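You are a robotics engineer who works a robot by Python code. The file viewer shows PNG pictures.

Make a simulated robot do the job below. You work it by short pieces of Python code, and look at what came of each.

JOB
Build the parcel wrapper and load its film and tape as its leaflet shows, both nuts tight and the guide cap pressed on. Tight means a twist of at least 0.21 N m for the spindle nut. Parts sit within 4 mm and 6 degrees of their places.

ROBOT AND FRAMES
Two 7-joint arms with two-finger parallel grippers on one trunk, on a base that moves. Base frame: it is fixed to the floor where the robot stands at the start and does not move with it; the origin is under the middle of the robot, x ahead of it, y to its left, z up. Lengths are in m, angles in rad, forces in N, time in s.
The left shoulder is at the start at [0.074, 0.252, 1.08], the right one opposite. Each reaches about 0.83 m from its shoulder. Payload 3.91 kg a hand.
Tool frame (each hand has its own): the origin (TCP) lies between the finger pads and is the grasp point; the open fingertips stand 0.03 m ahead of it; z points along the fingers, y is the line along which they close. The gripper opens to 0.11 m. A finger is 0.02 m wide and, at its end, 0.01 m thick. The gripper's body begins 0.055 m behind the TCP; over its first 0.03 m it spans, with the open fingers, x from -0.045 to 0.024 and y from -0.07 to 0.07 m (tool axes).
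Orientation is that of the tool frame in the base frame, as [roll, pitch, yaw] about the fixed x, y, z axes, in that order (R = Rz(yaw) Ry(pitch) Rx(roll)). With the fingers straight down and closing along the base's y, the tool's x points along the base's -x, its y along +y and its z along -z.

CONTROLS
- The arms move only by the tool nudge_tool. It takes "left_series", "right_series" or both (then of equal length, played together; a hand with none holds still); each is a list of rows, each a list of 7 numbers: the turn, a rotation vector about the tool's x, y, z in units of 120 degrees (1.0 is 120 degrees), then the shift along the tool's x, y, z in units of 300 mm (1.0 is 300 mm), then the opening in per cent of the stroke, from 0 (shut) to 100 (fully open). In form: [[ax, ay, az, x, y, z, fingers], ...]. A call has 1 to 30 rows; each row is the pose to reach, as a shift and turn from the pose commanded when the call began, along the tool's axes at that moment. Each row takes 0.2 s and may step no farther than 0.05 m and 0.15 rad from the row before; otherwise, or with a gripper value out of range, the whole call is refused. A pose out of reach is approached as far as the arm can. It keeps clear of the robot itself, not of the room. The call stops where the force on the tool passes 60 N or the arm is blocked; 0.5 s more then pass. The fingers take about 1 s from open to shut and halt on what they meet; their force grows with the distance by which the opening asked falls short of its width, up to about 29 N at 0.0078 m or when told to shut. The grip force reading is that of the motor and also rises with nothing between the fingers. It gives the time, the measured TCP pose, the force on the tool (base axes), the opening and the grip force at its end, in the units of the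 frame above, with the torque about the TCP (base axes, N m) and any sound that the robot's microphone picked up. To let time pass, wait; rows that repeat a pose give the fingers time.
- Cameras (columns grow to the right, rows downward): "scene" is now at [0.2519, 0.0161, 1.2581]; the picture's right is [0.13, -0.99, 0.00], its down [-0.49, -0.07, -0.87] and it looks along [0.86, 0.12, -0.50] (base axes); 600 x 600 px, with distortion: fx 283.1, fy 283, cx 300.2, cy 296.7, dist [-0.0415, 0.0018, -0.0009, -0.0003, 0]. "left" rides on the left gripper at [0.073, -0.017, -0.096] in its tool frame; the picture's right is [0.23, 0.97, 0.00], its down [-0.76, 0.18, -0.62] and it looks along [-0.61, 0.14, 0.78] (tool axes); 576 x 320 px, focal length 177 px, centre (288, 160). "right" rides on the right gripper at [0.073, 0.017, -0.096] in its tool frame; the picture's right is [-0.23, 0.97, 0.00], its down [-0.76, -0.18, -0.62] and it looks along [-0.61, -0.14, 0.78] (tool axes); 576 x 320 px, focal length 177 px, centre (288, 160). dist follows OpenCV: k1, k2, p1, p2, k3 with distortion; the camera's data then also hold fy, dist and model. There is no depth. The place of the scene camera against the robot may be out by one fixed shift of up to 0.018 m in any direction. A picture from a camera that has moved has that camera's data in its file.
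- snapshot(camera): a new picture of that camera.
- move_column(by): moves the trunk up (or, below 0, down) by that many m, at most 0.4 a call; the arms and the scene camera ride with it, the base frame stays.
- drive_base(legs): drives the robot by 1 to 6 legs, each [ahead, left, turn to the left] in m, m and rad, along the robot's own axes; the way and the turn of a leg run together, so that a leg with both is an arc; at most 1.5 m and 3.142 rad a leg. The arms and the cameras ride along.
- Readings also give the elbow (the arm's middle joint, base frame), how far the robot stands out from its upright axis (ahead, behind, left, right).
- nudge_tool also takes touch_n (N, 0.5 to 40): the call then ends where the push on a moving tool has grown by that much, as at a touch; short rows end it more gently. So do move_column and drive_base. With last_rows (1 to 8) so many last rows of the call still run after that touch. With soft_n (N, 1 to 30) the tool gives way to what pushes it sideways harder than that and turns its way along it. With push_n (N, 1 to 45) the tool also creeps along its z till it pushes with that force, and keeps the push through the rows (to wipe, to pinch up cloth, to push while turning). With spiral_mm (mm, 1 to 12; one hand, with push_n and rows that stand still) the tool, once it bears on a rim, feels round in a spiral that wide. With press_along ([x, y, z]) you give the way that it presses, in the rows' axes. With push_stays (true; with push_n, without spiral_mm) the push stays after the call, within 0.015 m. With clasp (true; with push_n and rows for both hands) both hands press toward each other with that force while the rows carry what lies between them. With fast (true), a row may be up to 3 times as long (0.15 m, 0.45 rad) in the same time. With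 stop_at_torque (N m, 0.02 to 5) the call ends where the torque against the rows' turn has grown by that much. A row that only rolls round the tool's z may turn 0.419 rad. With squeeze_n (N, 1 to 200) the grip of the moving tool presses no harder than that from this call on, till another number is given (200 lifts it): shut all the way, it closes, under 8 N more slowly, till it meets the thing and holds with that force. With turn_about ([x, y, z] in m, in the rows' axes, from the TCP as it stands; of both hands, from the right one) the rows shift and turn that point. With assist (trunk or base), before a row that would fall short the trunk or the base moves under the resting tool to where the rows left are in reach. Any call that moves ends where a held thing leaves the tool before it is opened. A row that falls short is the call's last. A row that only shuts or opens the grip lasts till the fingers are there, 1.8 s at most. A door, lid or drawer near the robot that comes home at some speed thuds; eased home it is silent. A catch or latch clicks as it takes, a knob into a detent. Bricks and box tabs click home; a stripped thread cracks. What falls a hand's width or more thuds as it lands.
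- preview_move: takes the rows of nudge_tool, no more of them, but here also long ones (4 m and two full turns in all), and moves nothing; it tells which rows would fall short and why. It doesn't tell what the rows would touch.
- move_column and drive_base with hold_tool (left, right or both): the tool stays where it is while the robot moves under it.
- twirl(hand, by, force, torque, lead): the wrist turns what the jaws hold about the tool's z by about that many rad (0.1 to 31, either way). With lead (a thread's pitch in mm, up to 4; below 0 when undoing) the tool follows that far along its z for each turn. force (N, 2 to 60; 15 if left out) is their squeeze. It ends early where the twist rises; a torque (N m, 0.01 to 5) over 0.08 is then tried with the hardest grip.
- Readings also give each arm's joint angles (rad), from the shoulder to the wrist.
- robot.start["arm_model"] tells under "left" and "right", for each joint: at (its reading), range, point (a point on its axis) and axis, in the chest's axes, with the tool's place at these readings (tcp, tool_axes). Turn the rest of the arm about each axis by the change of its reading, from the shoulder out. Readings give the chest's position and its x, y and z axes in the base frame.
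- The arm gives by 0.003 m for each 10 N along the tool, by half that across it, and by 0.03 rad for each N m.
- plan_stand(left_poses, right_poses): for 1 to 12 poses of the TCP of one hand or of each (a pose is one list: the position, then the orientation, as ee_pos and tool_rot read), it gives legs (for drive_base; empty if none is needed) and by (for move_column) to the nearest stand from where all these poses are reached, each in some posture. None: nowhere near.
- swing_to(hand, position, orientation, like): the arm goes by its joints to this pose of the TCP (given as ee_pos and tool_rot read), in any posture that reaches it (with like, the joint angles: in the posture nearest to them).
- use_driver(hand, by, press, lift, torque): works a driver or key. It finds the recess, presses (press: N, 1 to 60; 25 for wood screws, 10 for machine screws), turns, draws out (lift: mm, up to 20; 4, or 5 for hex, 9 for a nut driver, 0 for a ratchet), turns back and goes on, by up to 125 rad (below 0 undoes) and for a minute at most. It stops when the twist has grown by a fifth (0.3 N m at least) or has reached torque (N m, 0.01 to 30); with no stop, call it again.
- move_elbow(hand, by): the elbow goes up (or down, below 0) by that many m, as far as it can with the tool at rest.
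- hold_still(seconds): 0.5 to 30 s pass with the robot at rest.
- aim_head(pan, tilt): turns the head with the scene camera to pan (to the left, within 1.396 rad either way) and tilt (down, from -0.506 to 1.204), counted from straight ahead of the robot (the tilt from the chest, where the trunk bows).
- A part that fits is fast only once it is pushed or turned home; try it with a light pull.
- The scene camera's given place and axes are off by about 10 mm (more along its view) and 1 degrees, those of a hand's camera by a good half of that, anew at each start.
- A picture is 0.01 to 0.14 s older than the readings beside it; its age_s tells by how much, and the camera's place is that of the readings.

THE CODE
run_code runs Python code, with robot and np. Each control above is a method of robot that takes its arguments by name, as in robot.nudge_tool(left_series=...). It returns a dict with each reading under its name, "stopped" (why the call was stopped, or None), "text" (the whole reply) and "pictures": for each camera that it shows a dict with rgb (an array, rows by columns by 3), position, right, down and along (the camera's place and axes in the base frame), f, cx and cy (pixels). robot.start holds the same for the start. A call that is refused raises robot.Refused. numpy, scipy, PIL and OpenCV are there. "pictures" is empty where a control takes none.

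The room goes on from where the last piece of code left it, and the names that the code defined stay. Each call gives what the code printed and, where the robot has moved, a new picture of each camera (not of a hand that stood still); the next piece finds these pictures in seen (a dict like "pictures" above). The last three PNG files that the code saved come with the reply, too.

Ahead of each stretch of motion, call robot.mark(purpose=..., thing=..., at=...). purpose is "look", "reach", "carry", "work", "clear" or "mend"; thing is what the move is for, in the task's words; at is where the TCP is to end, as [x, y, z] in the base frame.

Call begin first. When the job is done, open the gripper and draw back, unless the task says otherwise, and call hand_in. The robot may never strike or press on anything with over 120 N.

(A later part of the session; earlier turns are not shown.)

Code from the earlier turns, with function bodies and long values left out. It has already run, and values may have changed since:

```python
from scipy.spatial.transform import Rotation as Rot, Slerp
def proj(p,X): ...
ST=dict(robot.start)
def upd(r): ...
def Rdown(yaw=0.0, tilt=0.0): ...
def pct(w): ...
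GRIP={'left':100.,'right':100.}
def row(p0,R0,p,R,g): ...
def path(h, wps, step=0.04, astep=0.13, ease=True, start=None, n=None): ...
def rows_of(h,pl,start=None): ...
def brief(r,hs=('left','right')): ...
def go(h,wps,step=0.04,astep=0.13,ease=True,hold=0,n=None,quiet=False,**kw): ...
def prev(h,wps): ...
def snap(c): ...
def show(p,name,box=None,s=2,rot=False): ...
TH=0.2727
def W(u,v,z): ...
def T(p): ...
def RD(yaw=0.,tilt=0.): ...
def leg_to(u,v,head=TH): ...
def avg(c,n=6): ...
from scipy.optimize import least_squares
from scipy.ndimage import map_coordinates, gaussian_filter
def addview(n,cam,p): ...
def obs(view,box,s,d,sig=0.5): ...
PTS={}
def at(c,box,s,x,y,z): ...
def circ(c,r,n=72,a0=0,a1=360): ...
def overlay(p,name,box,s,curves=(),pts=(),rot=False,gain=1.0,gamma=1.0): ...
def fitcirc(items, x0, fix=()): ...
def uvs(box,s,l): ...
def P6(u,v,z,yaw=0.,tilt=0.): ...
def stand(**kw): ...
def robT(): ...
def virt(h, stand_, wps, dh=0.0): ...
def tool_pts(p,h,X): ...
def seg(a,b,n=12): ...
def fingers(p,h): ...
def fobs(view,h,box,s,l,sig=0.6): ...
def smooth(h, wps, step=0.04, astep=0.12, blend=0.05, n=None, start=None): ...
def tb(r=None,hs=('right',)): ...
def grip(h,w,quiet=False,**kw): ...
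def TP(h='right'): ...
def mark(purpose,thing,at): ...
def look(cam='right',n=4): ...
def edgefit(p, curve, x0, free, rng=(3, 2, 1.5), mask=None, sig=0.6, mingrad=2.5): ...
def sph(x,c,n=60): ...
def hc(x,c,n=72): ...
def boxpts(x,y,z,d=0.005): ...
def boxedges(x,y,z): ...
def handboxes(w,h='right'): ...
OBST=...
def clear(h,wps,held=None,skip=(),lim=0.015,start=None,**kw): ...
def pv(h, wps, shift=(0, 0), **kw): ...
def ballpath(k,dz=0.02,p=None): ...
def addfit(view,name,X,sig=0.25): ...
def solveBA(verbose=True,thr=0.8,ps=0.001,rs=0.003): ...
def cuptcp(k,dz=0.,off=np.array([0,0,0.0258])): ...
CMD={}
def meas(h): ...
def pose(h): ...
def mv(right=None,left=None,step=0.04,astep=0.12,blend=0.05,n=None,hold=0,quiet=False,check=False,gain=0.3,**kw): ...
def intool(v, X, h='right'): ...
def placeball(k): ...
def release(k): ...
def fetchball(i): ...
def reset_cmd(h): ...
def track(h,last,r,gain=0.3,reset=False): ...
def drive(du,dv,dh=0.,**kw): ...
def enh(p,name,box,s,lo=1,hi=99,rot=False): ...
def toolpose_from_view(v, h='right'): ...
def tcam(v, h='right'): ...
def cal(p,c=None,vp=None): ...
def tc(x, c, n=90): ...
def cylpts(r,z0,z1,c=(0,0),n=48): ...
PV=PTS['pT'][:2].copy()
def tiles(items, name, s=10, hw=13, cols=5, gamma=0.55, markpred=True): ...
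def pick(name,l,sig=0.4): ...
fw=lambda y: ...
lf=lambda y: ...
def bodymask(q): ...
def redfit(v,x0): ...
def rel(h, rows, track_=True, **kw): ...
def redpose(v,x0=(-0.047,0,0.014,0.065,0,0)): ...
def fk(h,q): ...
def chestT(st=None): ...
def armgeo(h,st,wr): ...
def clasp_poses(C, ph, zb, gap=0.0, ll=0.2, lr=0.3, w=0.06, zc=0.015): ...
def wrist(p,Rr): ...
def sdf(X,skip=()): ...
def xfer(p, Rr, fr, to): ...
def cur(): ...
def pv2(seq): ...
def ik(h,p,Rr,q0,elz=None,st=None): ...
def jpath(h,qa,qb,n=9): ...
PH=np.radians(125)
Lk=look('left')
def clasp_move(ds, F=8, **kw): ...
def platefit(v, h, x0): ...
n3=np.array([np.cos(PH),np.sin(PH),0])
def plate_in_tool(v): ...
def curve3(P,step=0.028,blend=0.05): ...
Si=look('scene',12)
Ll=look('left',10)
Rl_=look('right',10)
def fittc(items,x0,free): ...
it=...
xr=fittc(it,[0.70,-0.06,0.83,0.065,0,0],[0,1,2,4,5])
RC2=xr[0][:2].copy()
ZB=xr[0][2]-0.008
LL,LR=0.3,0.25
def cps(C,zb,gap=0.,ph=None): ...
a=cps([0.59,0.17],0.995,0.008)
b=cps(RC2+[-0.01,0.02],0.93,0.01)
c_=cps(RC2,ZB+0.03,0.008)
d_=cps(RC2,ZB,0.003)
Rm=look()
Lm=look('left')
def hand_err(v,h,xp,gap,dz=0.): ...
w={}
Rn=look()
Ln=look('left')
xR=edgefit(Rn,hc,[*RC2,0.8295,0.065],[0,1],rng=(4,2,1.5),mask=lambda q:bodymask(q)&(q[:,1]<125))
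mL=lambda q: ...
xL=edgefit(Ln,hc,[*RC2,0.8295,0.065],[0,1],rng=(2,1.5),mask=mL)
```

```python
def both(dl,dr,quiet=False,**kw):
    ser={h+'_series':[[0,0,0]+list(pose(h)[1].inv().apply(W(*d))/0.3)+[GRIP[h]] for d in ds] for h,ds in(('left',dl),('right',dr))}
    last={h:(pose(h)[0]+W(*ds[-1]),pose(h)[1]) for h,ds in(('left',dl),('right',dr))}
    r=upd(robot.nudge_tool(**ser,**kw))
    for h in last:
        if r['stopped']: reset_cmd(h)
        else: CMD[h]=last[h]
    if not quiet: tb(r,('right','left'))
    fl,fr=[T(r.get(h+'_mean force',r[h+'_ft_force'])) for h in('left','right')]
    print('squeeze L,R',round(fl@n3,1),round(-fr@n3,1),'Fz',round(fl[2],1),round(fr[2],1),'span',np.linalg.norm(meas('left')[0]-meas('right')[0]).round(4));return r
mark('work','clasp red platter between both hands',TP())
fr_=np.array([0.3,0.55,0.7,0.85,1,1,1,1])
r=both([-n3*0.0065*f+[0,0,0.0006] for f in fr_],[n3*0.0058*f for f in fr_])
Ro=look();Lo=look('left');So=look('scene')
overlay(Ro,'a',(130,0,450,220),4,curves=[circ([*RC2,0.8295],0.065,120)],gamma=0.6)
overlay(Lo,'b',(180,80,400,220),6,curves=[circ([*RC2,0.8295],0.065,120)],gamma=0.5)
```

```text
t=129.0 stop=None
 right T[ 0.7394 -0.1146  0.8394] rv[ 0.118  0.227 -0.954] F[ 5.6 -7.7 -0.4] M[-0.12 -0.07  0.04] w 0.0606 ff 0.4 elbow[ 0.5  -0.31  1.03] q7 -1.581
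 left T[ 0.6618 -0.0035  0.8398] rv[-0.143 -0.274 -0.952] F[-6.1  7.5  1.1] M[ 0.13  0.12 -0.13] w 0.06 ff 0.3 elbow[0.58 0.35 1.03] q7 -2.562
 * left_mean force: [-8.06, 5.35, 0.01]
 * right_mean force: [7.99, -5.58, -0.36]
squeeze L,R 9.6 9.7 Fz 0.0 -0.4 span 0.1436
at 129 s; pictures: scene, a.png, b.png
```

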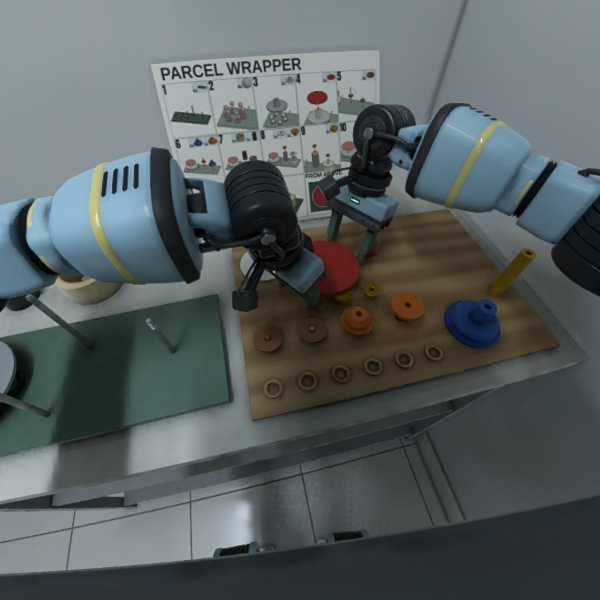

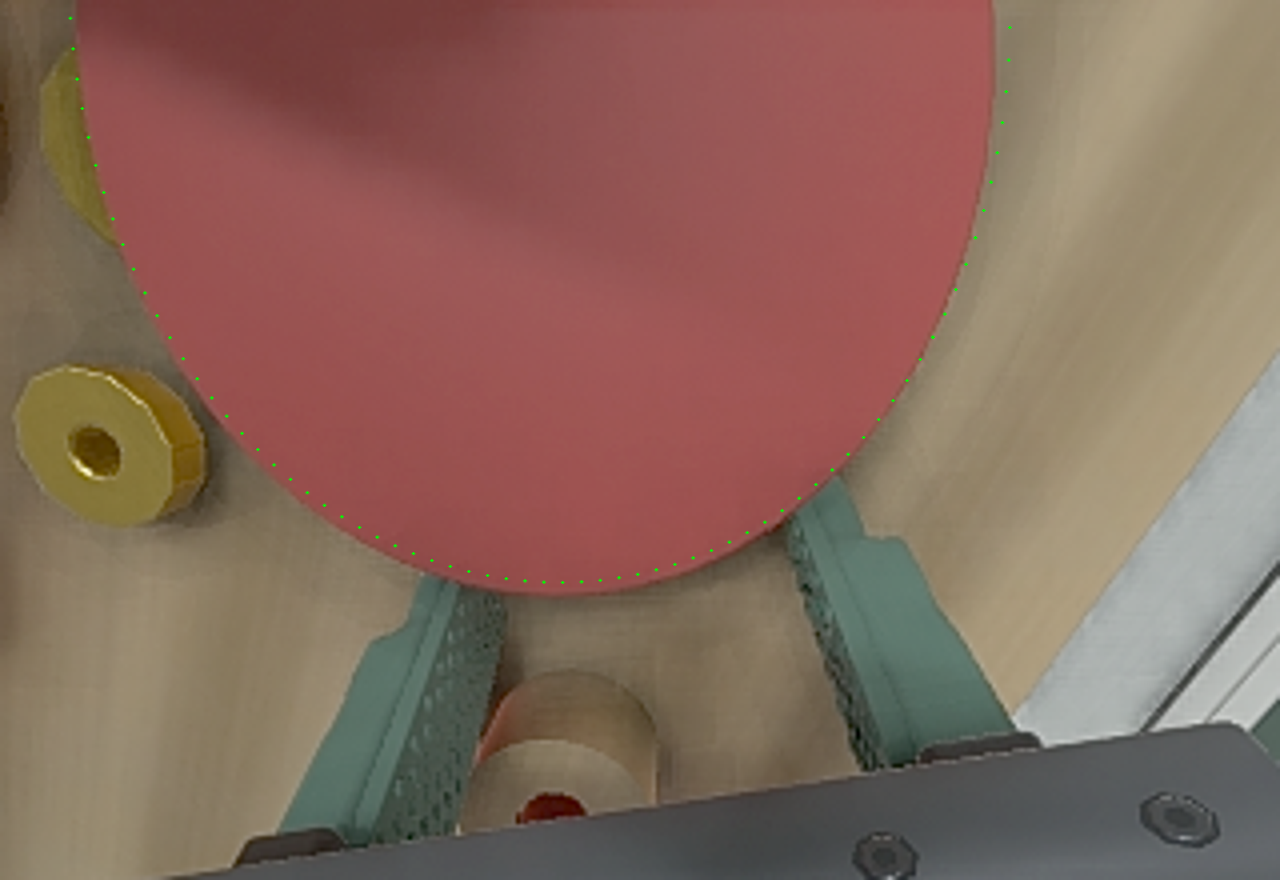

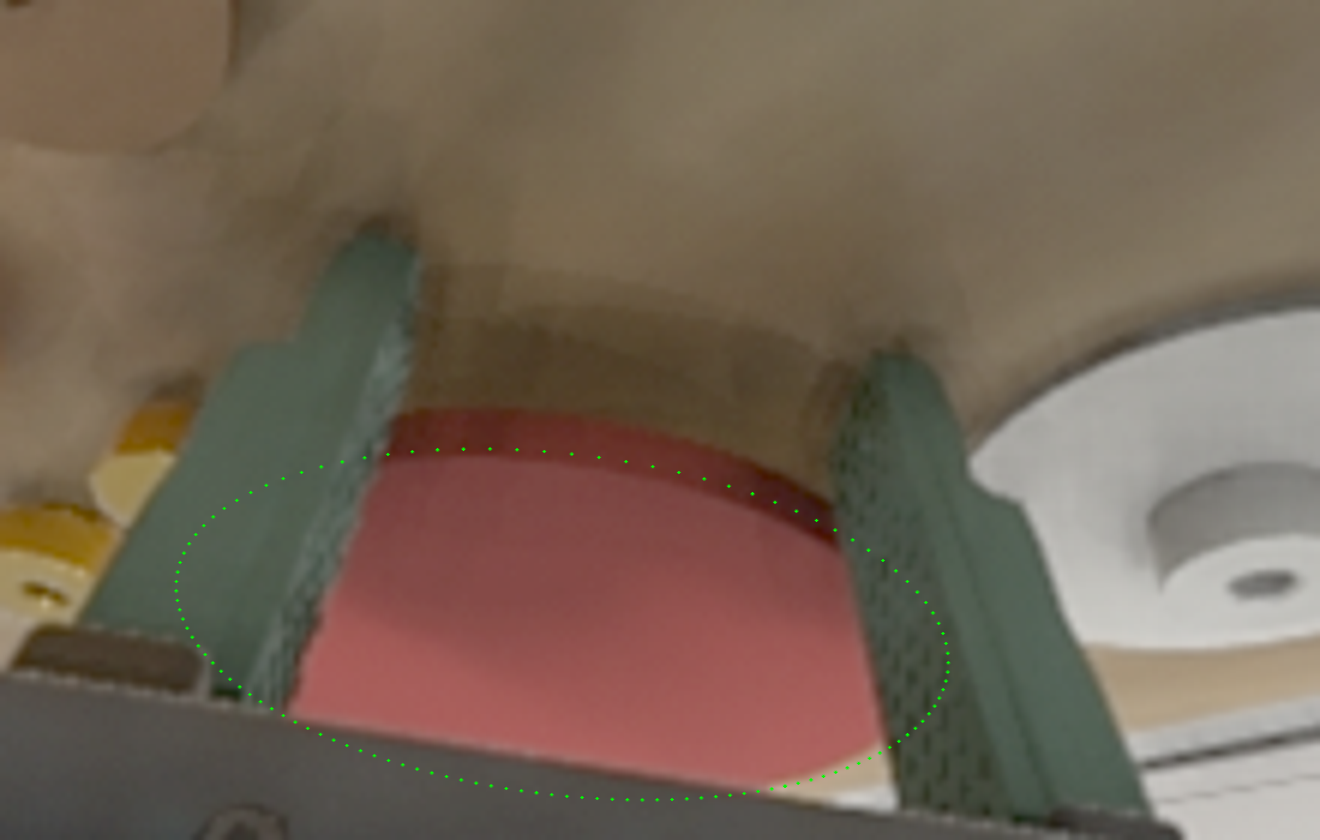

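```python
mark('carry','red platter onto the turntable hub',cps(PV,0.886)[1][0])
zs=[0,0.001,0.003,0.007,0.012,0.018,0.024,0.028,0.03,0.03,0.03];sq=[0.0007,0.0013]+[0.0013]*9
r=both([-n3*s+[0,0,z] for s,z in zip(sq,zs)],[n3*s+[0,0,z] for s,z in zip(sq,zs)])
def platepose(x0,vs=None,show_=True):
    vs=vs or [look(),look('left'),look('scene')]
    Rv,Lv,Sv=vs
    xr=edgefit(Rv,tc,x0,[0,1,2,4,5],rng=(4,2,1.5),mask=lambda q:bodymask(q)&((q[:,1]<122)|((q[:,0]>262)&(q[:,0]<322))))
    print('right cam',xr[:3])
    if show_:
        overlay(Rv,'a',(130,0,450,220),3.5,curves=[tc(xr[0],None,120)],gamma=0.6);overlay(Lv,'b',(180,80,400,220),5,curves=[tc(xr[0],None,120)],gamma=0.5)
        u,v_=proj(cal(Sv),xr[0][:3]);overlay(Sv,'c',(int(u)-70,int(v_)-60,int(u)+70,int(v_)+60),6,curves=[tc(xr[0],None,120)],gamma=0.6)
    return xr[0],vs
xp,vs=platepose([*RC2,0.8595,0.065,0,0])
```

```text
t=131.3 stop=None
 right T[ 0.7386 -0.1135  0.8694] rv[ 0.118  0.227 -0.954] F[ 6.  -8.9 -0.8] M[-0.14 -0.16  0.06] w 0.0607 ff 1.0 elbow[ 0.5  -0.31  1.04] q7 -1.559
 left T[ 0.6626 -0.0046  0.8698] rv[-0.143 -0.274 -0.952] F[-6.1  9.  -0.3] M[ 0.16  0.14 -0.1 ] w 0.0601 ff 0.8 elbow[0.58 0.35 1.05] q7 -2.562
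 * left_mean force: [-8.81, 6.91, -0.56]
 * right_mean force: [9.16, -6.78, -0.82]
squeeze L,R 11.2 11.4 Fz -0.6 -0.8 span 0.1438
right cam (array([ 0.7011, -0.0606,  0.858 ,  0.065 , -0.0361,  0.0078]), 0.10436480675840462, 42)
at 131 s; pictures: scene, right, left, a.png, b.png, c.png
```

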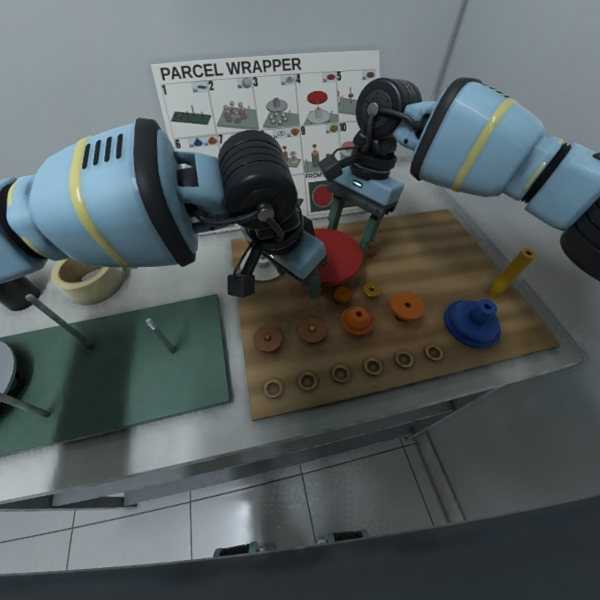

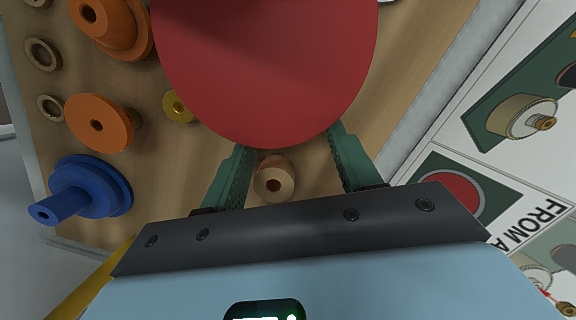

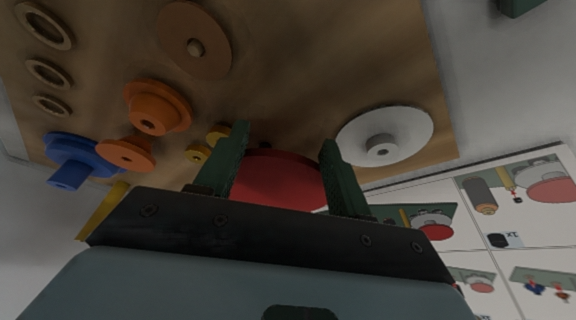

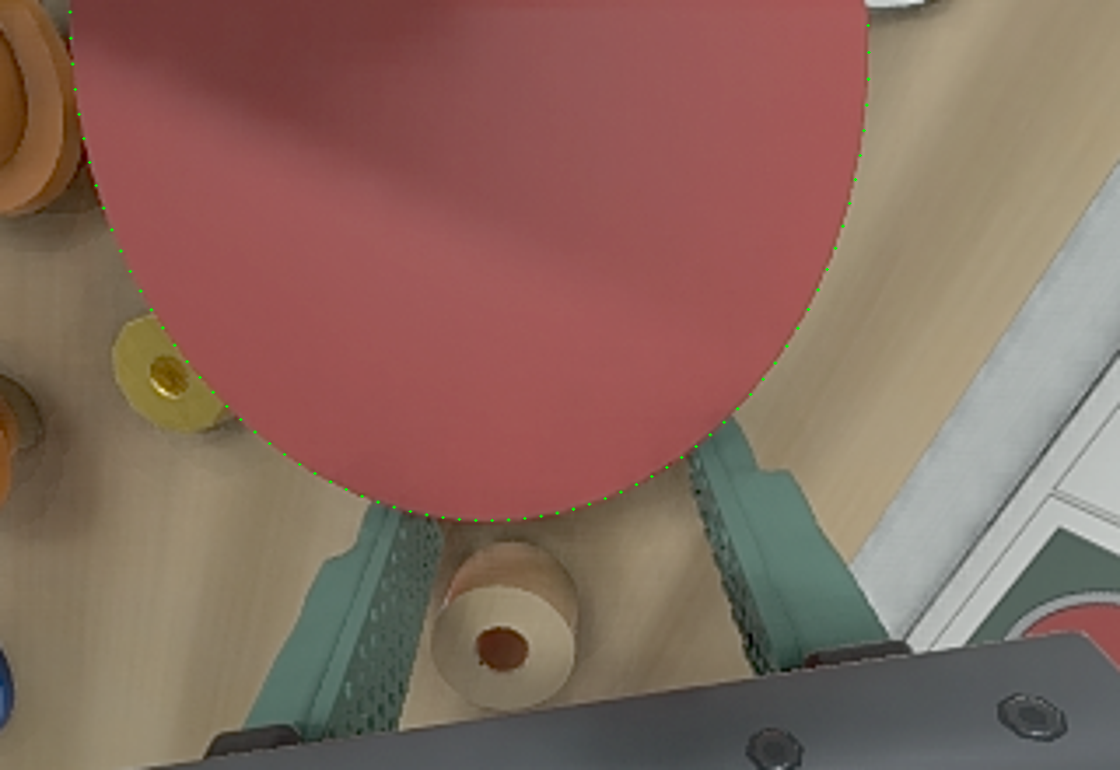

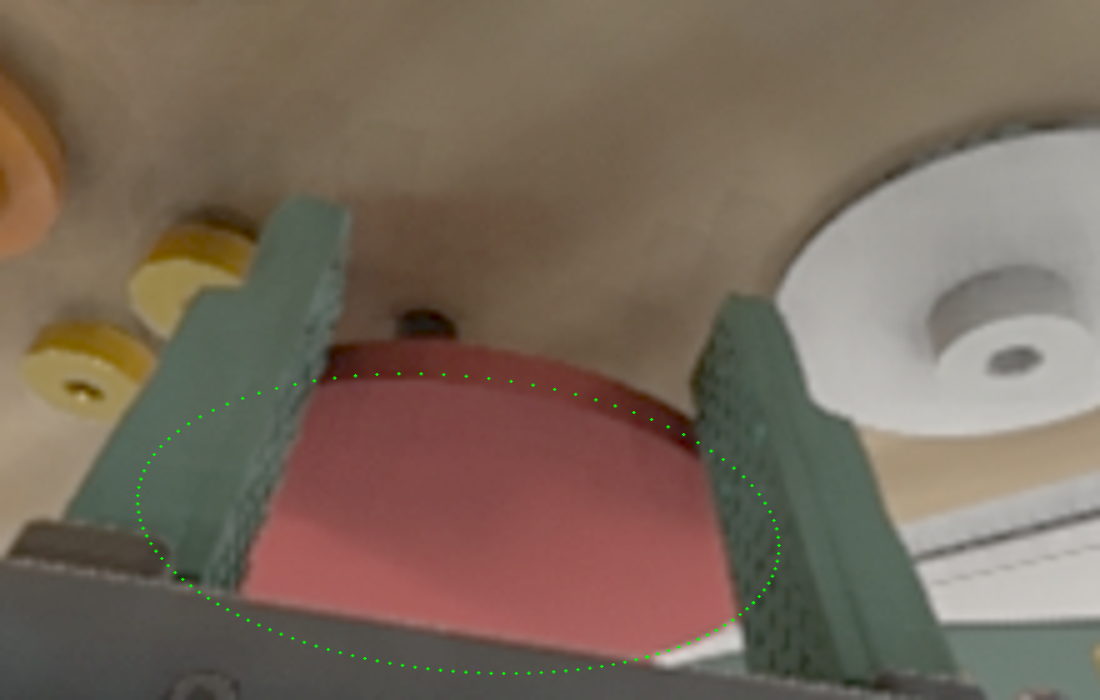

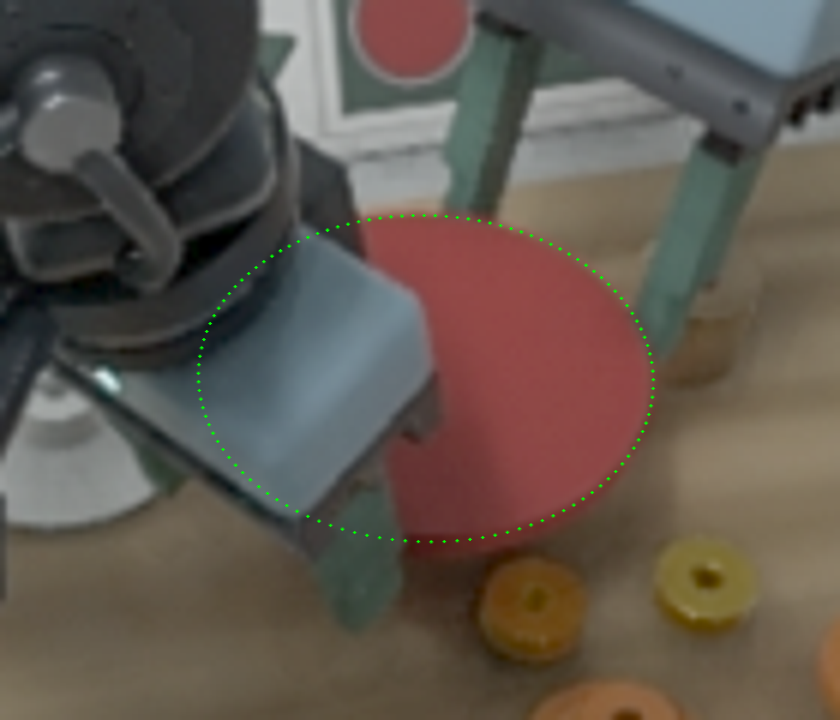

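```python
def rigid(C,shift,rv=(0,0,0),sq=0.,N=10,hold=2,**kw):
    # move both hands as one body about the platter centre C; sq: extra closing per hand
    w=np.ones(N);w[0]=w[-1]=0.4
    if N>4: w[1]=w[-2]=0.75
    fr=list(np.cumsum(w)/w.sum())+[1]*hold;ser={};last={}
    for h,sg in(('left',-1),('right',1)):
        p0,R0=pose(h);rows=[]
        for f in fr:
            G=Rot.from_rotvec(W(*rv)*f);p=W(*C)+W(*shift)*f+G.apply(p0-W(*C))+W(*n3)*sg*sq*min(1,3*f);rows.append(row(p0,R0,p,G*R0,GRIP[h]))
        ser[h+'_series']=rows;last[h]=(p,G*R0)
    t=robot.preview_move(**ser)['text'];assert 'every row' in t,t
    r=upd(robot.nudge_tool(**ser,**kw))
    for h in last:
        if r['stopped']: reset_cmd(h)
        else: CMD[h]=last[h]
    tb(r,('right','left'))
    fl,fr=[T(r.get(h+'_mean force',r[h+'_ft_force'])) for h in('left','right')]
    print('squeeze L,R',round(fl@n3,1),round(-fr@n3,1),'Fz',round(fl[2],1),round(fr[2],1));return r,fl@n3
r,F=rigid(xp[:3],[0,0,0.06],(0.03,-0.007,0),sq=0.001,N=10)
xp,vs=platepose([*xp[:2],0.918,0.065,0,0],show_=False)
assert F>9
r,F=rigid(xp[:3],[0,0,0.072],sq=float(np.clip((14-F)*0.0002,0,0.001)),N=11)
xp,vs=platepose([*xp[:2],0.99,0.065,0,0])
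```

```text
t=133.8 stop=None
 right T[ 0.738  -0.113   0.9281] rv[ 0.148  0.235 -0.951] F[  8.4 -11.    0.2] M[-0.25 -0.03  0.01] w 0.061 ff 1.2 elbow[ 0.5  -0.31  1.07] q7 -1.539
 left T[ 0.6631 -0.0058  0.9312] rv[-0.113 -0.266 -0.956] F[-8.3 10.4 -0.8] M[ 0.28  0.08 -0.1 ] w 0.0603 ff 1.2 elbow[0.59 0.34 1.08] q7 -2.574
 * left_mean force: [-11.43, 8.63, -0.47]
 * right_mean force: [10.95, -8.12, -0.75]
squeeze L,R 14.3 13.6 Fz -0.5 -0.7
right cam (array([ 0.7016, -0.0593,  0.9162,  0.065 , -0.0289,  0.0089]), 0.08745826152523409, 40)
t=136.5 stop=None
 right T[ 0.738  -0.113   1.0001] rv[ 0.148  0.235 -0.951] F[  7.2 -10.2  -0.2] M[-0.2  -0.13  0.01] w 0.061 ff 1.8 elbow[ 0.5 -0.3  1.1] q7 -1.525
 left T[ 0.6631 -0.0058  1.0032] rv[-0.113 -0.266 -0.956] F[-8.2 11.6 -0.6] M[ 0.14  0.15 -0.06] w 0.0606 ff 1.9 elbow[0.59 0.34 1.12] q7 -2.597
 * left_mean force: [-10.66, 8.48, -0.11]
 * right_mean force: [10.64, -8.55, -1.41]
squeeze L,R 13.6 13.6 Fz -0.1 -1.4
right cam (array([ 0.7007, -0.0611,  0.9894,  0.065 ,  0.01  , -0.0035]), 0.12221333575288773, 41)
at 137 s; pictures: scene, right, left, a.png, b.png, c.png
```

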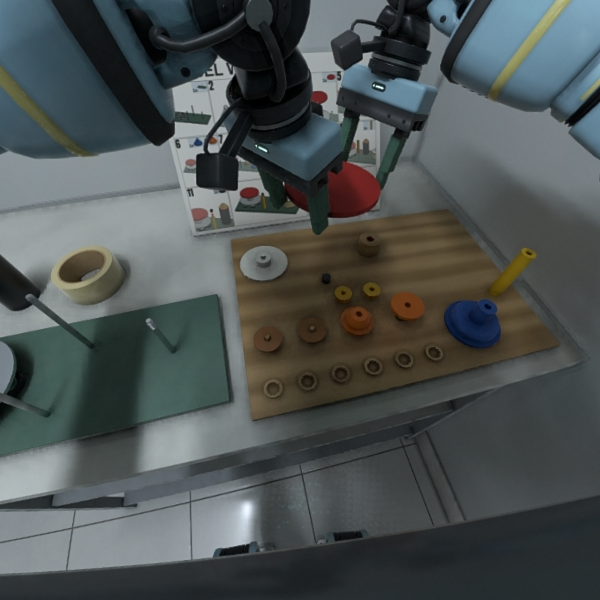

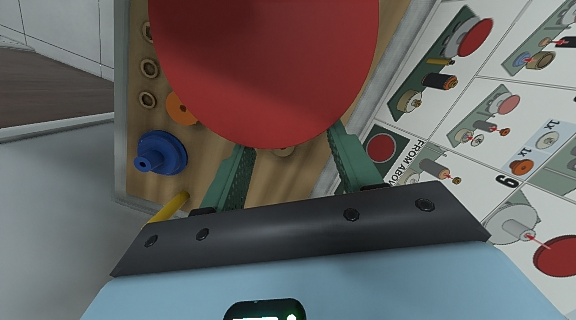

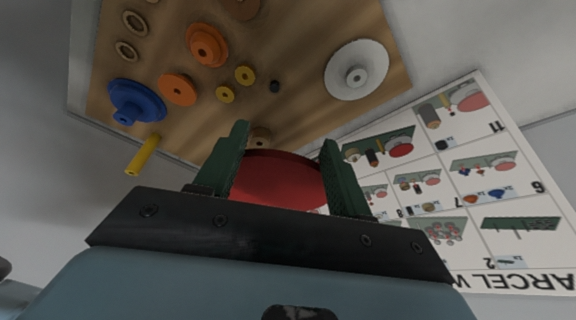

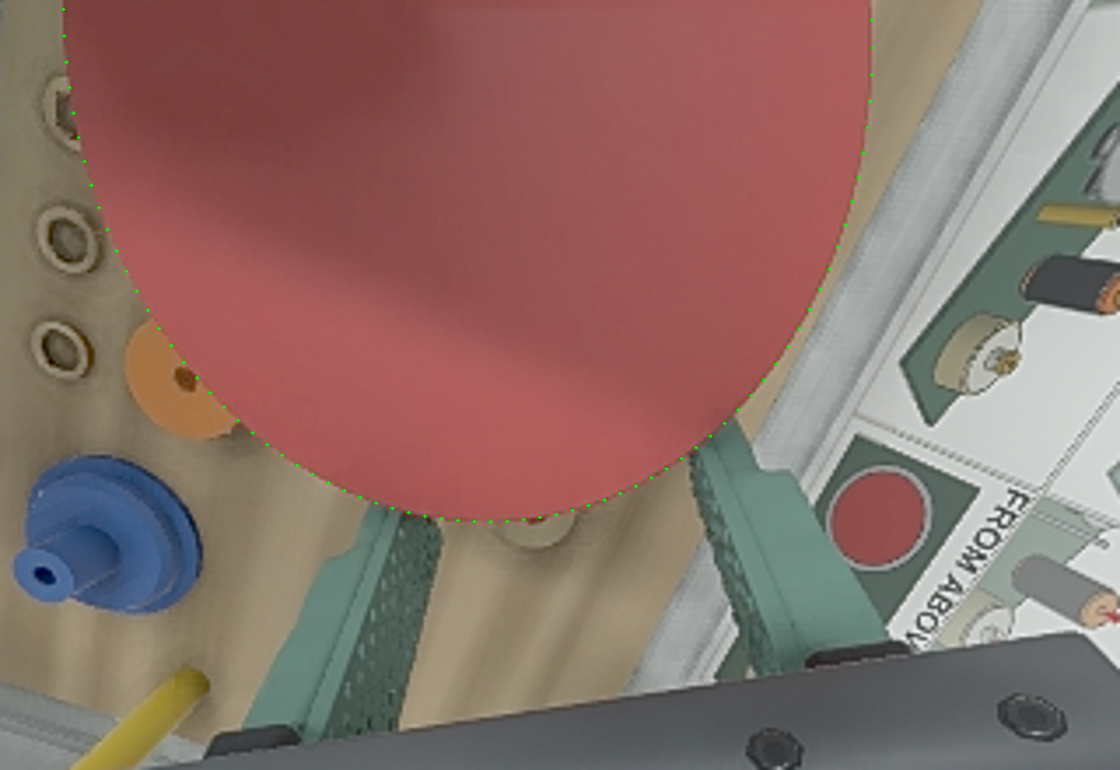

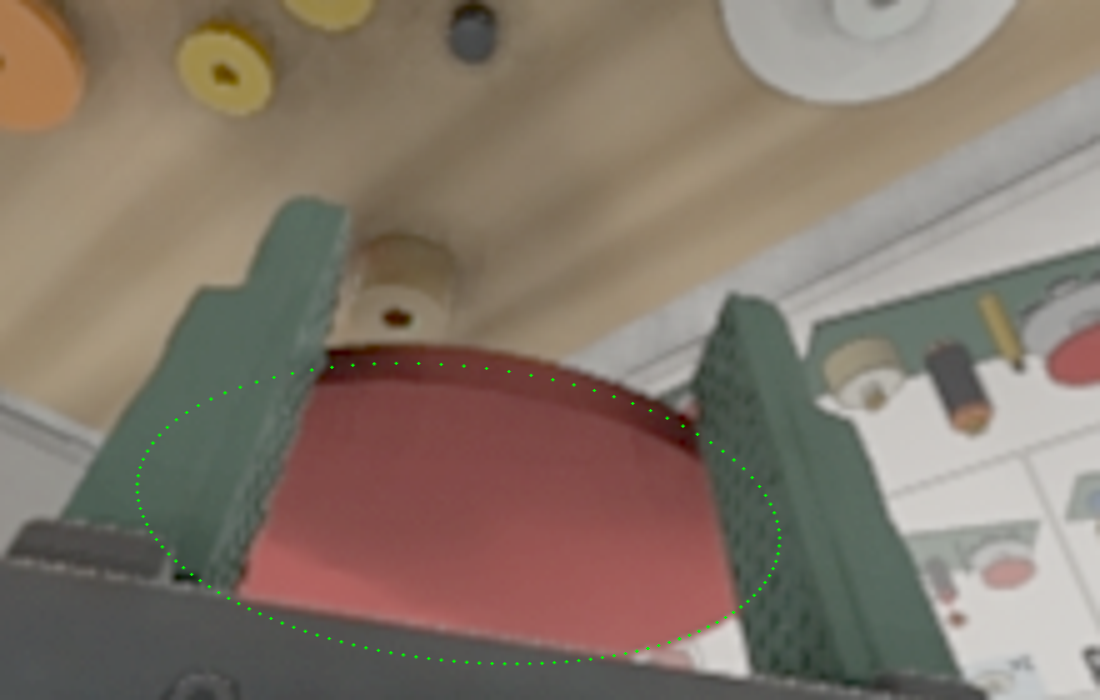

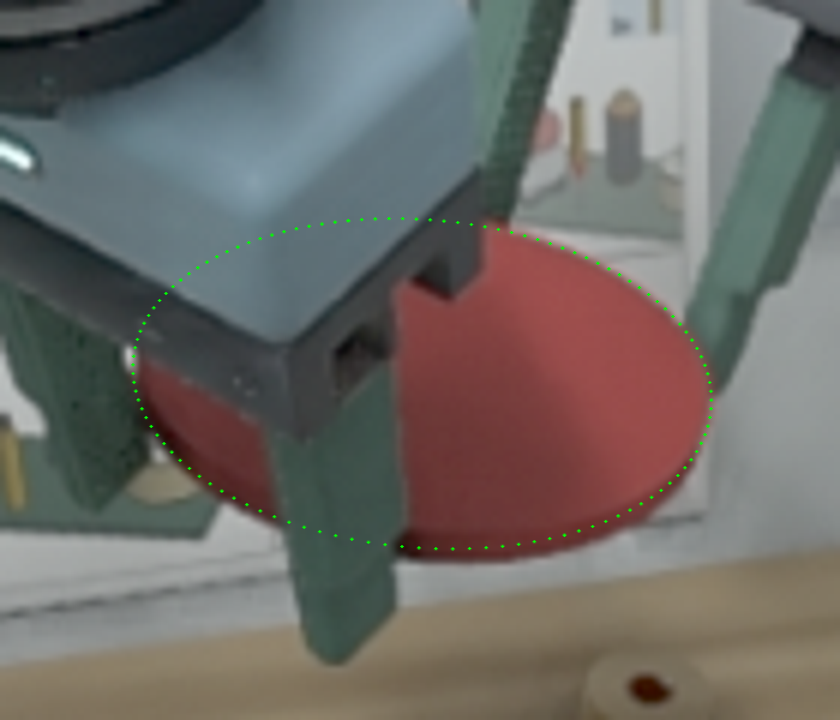

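```python
def drive_keep(du,dv):
    c0=cur();old={h:(TP(h),pose(h)[1]) for h in('left','right')}
    lg=leg_to(c0[0]+du,c0[1]+dv,TH+c0[2]);r=upd(robot.drive_base(legs=[lg]));c1=cur()
    for h in old:
        p,Rr=xfer(*old[h],c0,c1);CMD[h]=(W(*p),Rr)
    tb(r,('right','left'));F=T(r['left_ft_force'])@n3;print('robot',c1,'squeeze',F,-T(r['right_ft_force'])@n3);return r,F,c0,c1
D=np.array([*PV])-xp[:2]
r,F,c0,c1=drive_keep(*(D*0.15));xp[:3]=xfer(xp[:3],RD(),c0,c1)[0]
xp,vs=platepose(xp,show_=False)
assert F>9 and not r['stopped']
r,F,c0,c1=drive_keep(*(PV-xp[:2]));xp[:3]=xfer(xp[:3],RD(),c0,c1)[0]
xp,vs=platepose(xp,show_=False)
Rp_,Lp_,Sp_=vs;print([v['name'] for v in vs])
hubc=[circ([*PV,0.886],0.02,40),circ([*PV,0.842],0.075,90),tc(xp,None,90)]
overlay(Lp_,'a',(0,0,576,260),2.6,curves=hubc,pts=[PTS[k] for k in('gT','gB','fT','fB','tT','tB','FL','BL','BR','FR')],gamma=0.55)
overlay(Rp_,'b',(0,0,576,260),2.6,curves=hubc,pts=[PTS[k] for k in('gT','gB','fT','fB','tT','tB','FL','BL','BR','FR')],gamma=0.55)
overlay(Sp_,'c',(240,130,480,370),5,curves=hubc,pts=[PTS[k] for k in('gT','gB','fT','fB','tT','tB','FL','BL','BR','FR')],gamma=0.6)
```

```text
t=139.9 stop=None
 right T[ 0.7102 -0.0401  1.0001] rv[ 0.149  0.235 -0.952] F[  7.5 -11.2  -1.1] M[-0.19 -0.12  0.02] w 0.061 ff 1.5 elbow[ 0.48 -0.22  1.1 ] q7 -1.525
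 left T[0.6355 0.0673 1.0032] rv[-0.113 -0.266 -0.958] F[-7.8 10.5  0.3] M[ 0.18  0.18 -0.04] w 0.0606 ff 1.3 elbow[0.57 0.42 1.12] q7 -2.595
robot (np.float64(0.1310474453296136), np.float64(0.17600865624332776), -0.10969999999999999) squeeze 13.037151247804156 13.467370077029594
right cam (array([ 0.6813,  0.0236,  0.9947,  0.065 , -0.2448,  0.0438]), 0.15632203278769774, 25)
t=156.5 stop=None
 right T[0.6104 0.4242 1.0001] rv[ 0.148  0.235 -0.948] F[  8.6 -10.8  -1.4] M[-0.19 -0.12  0.02] w 0.061 ff 1.5 elbow[0.38 0.24 1.11] q7 -1.525
 left T[0.5352 0.5313 1.0032] rv[-0.112 -0.267 -0.953] F[-8.1 11.3 -0.8] M[0.17 0.14 0.  ] w 0.0606 ff 1.7 elbow[0.46 0.87 1.12] q7 -2.595
robot (np.float64(0.030194371703627494), np.float64(0.6374221991093681), -0.10469999999999999) squeeze 13.867733496507874 13.796296185257262
right cam (array([ 0.5743,  0.4786,  0.9932,  0.065 ,  0.043 , -0.0663]), 0.06924057727015964, 27)
['R84', 'L85', 'S86']
at 157 s; pictures: scene, right, left, a.png, b.png, c.png
```

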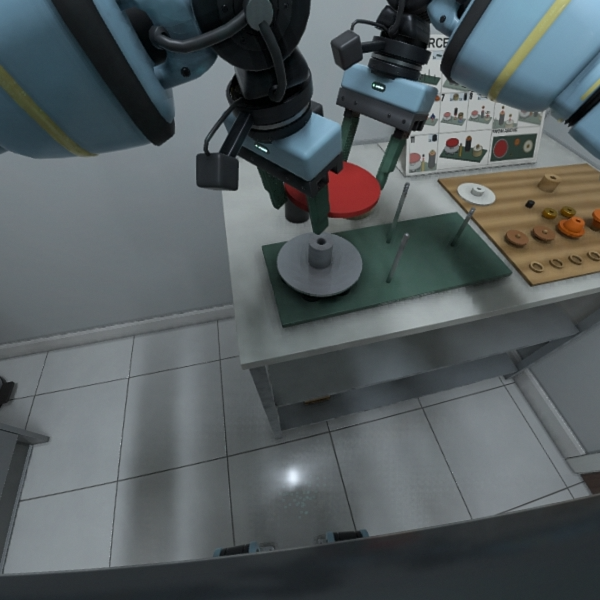

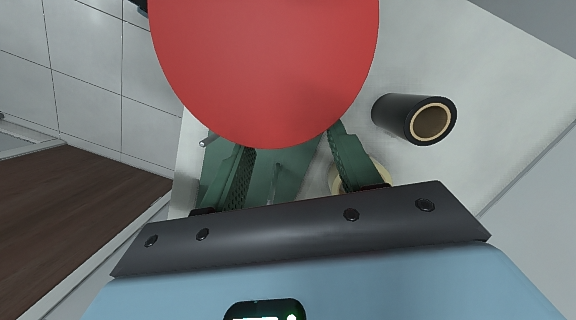

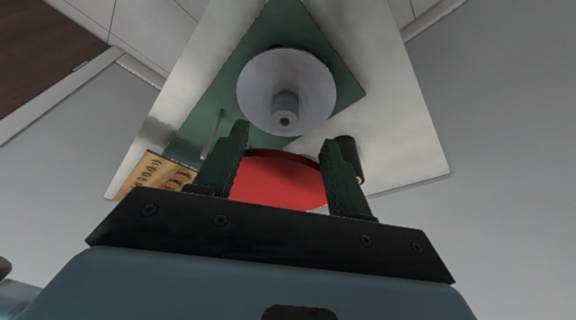

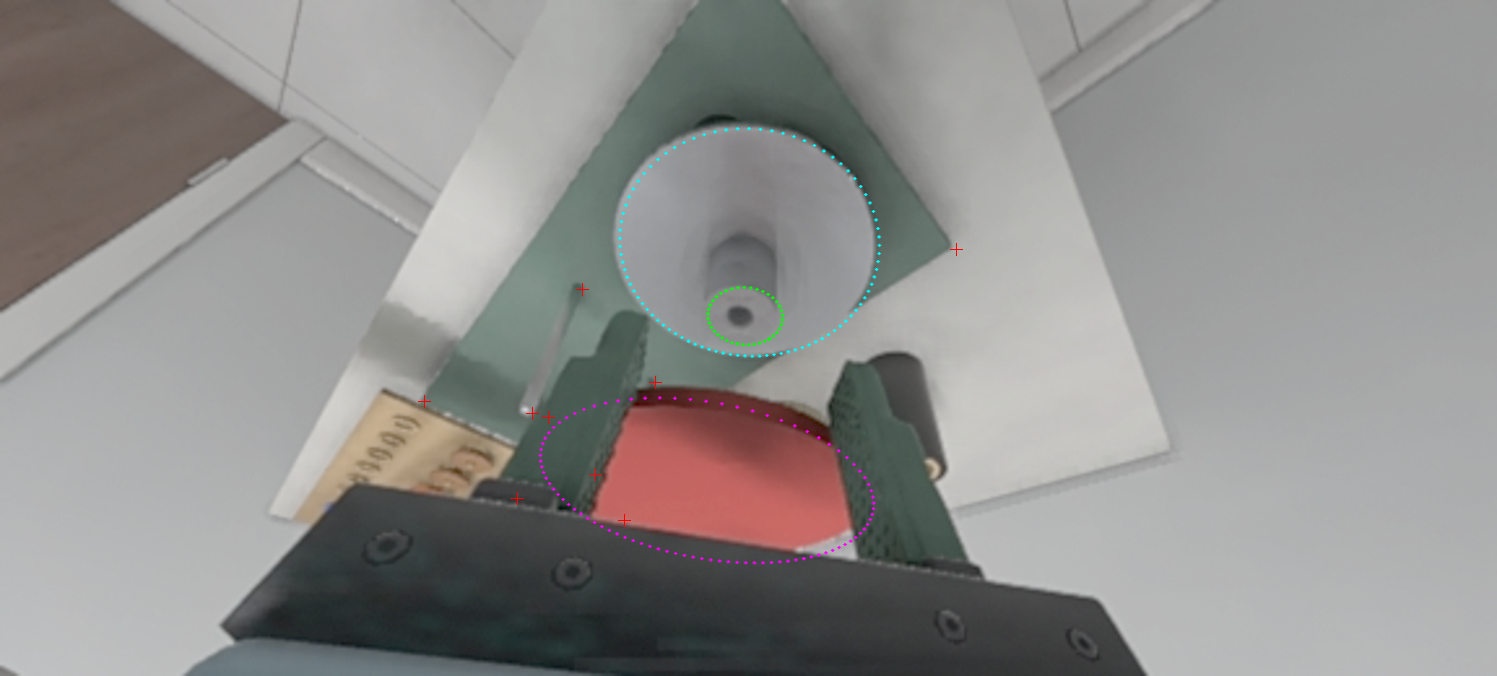

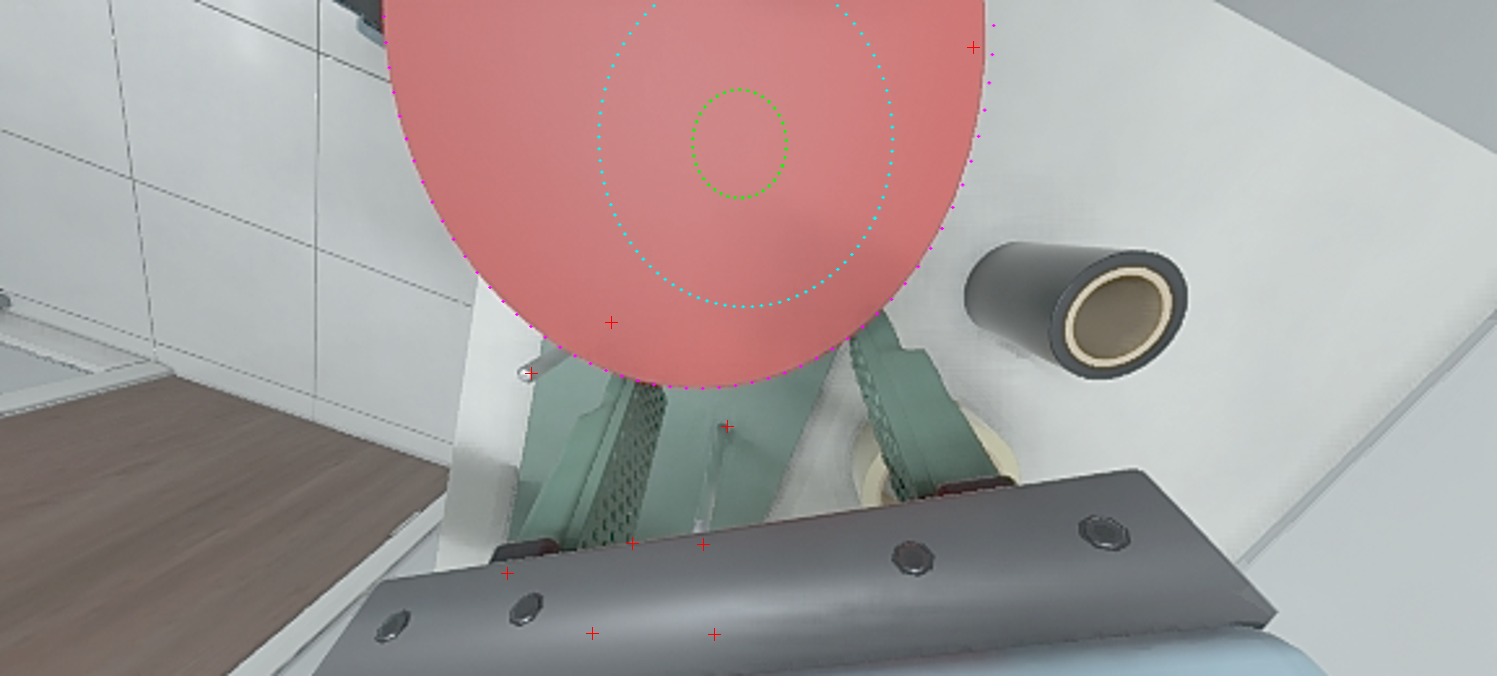

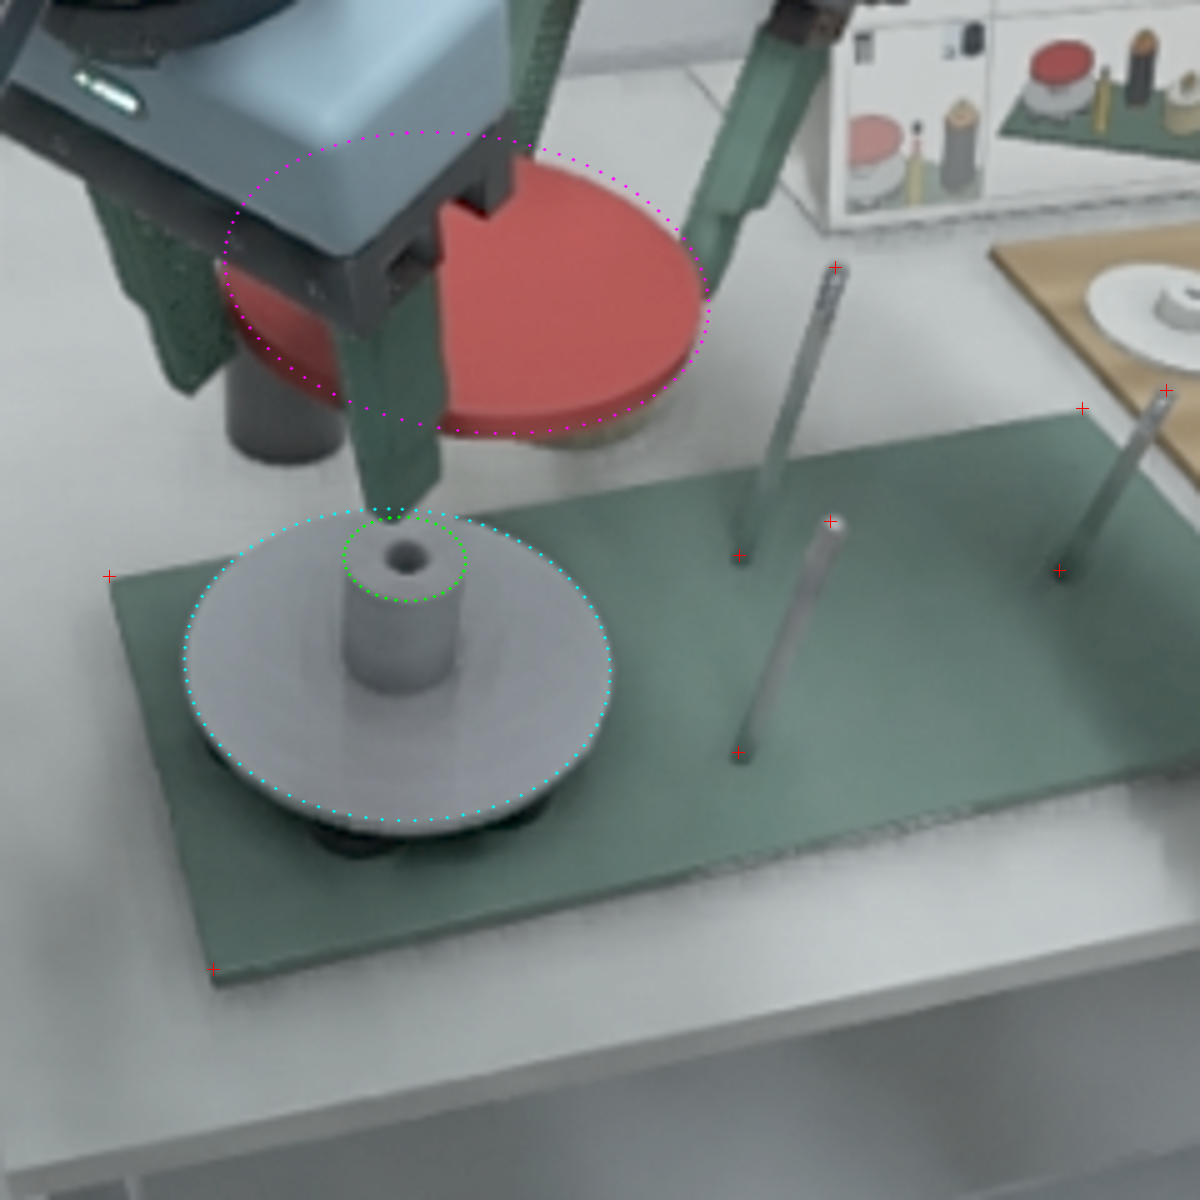

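```python
def redfit3(vs,x0):
    # red top-face outline against non-red background, from several views
    x=np.array(x0,float);free=[0,1,2,4,5]
    for R_ in(7,3,2):
        data=[]
        for v in vs:
            c=cal(v);im=v['rgb'].astype(float);f=(im[...,0]-im[...,1])/(im.sum(2)/3+10);f=gaussian_filter(f,0.5)
            P=tc(x,c,180);q=proj(c,P);t=np.gradient(q,axis=0);t/=np.linalg.norm(t,axis=1)[:,None];nr=np.stack([-t[:,1],t[:,0]],1)
            nr*=np.sign(((q-q.mean(0))*nr).sum(1))[:,None]
            # the side wall shows where the rim faces the camera: use the bottom edge there
            rad=P-x[:3];face=((c['position']-P)*rad).sum(1)>0;dz=np.where(face,-0.008,0.)
            q=proj(c,P+dz[:,None]*[0,0,1]);d=np.arange(-R_,R_+.01,0.1);S_=q[:,None]+d[None,:,None]*nr[:,None]
            val=map_coordinates(f,[S_[...,1]-.5,S_[...,0]-.5],order=1,mode='nearest');mid=0.5*(val[:,0]+val[:,-1])
            j=(val<mid[:,None]).argmax(1);ok=(val[:,0]-val[:,-1]>0.3)&(q[:,1]>3)&(q[:,0]>3)
            e=q+d[j][:,None]*nr;data.append((c,dz,e,nr,ok,v['cam']))
        def fn(y):
            z=x.copy();z[free]=y;return np.concatenate([(((proj(c,tc(z,c,180)+dz[:,None]*[0,0,1])-e)*nr).sum(1))[ok] for c,dz,e,nr,ok,_ in data])
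        s=least_squares(fn,x[free],loss='cauchy',f_scale=0.4 if R_<5 else 2,x_scale=[.001,.001,.001,.02,.02]);x[free]=s.x
    return x,round(float(np.median(np.abs(s.fun))),2),[int(d[4].sum()) for d in data]
x0=[0.573,0.477,0.9894,0.065,0.01,0]
print(redfit3([Rp_],x0));print(redfit3([Sp_],x0))
PTS['hub']=np.array([*PV,0.886])
tiles([('L85',k) for k in('hub','gT','gB','BL','FR','tFL')]+[('R84',k) for k in('gT','fB')]+[('S86',k) for k in('hub','gT','gB','fT','fB','tT','tB','FL','BL','BR','FR')]+[('S42','hub')],'a',hw=12)
```

```text
(array([ 0.5757,  0.4765,  0.9913,  0.065 ,  0.0831, -0.0096]), 0.11, [107])
(array([0.5793, 0.4782, 0.9905, 0.065 , 0.0453, 0.0128]), 0.18, [114])
at 157 s; pictures: a.png
```

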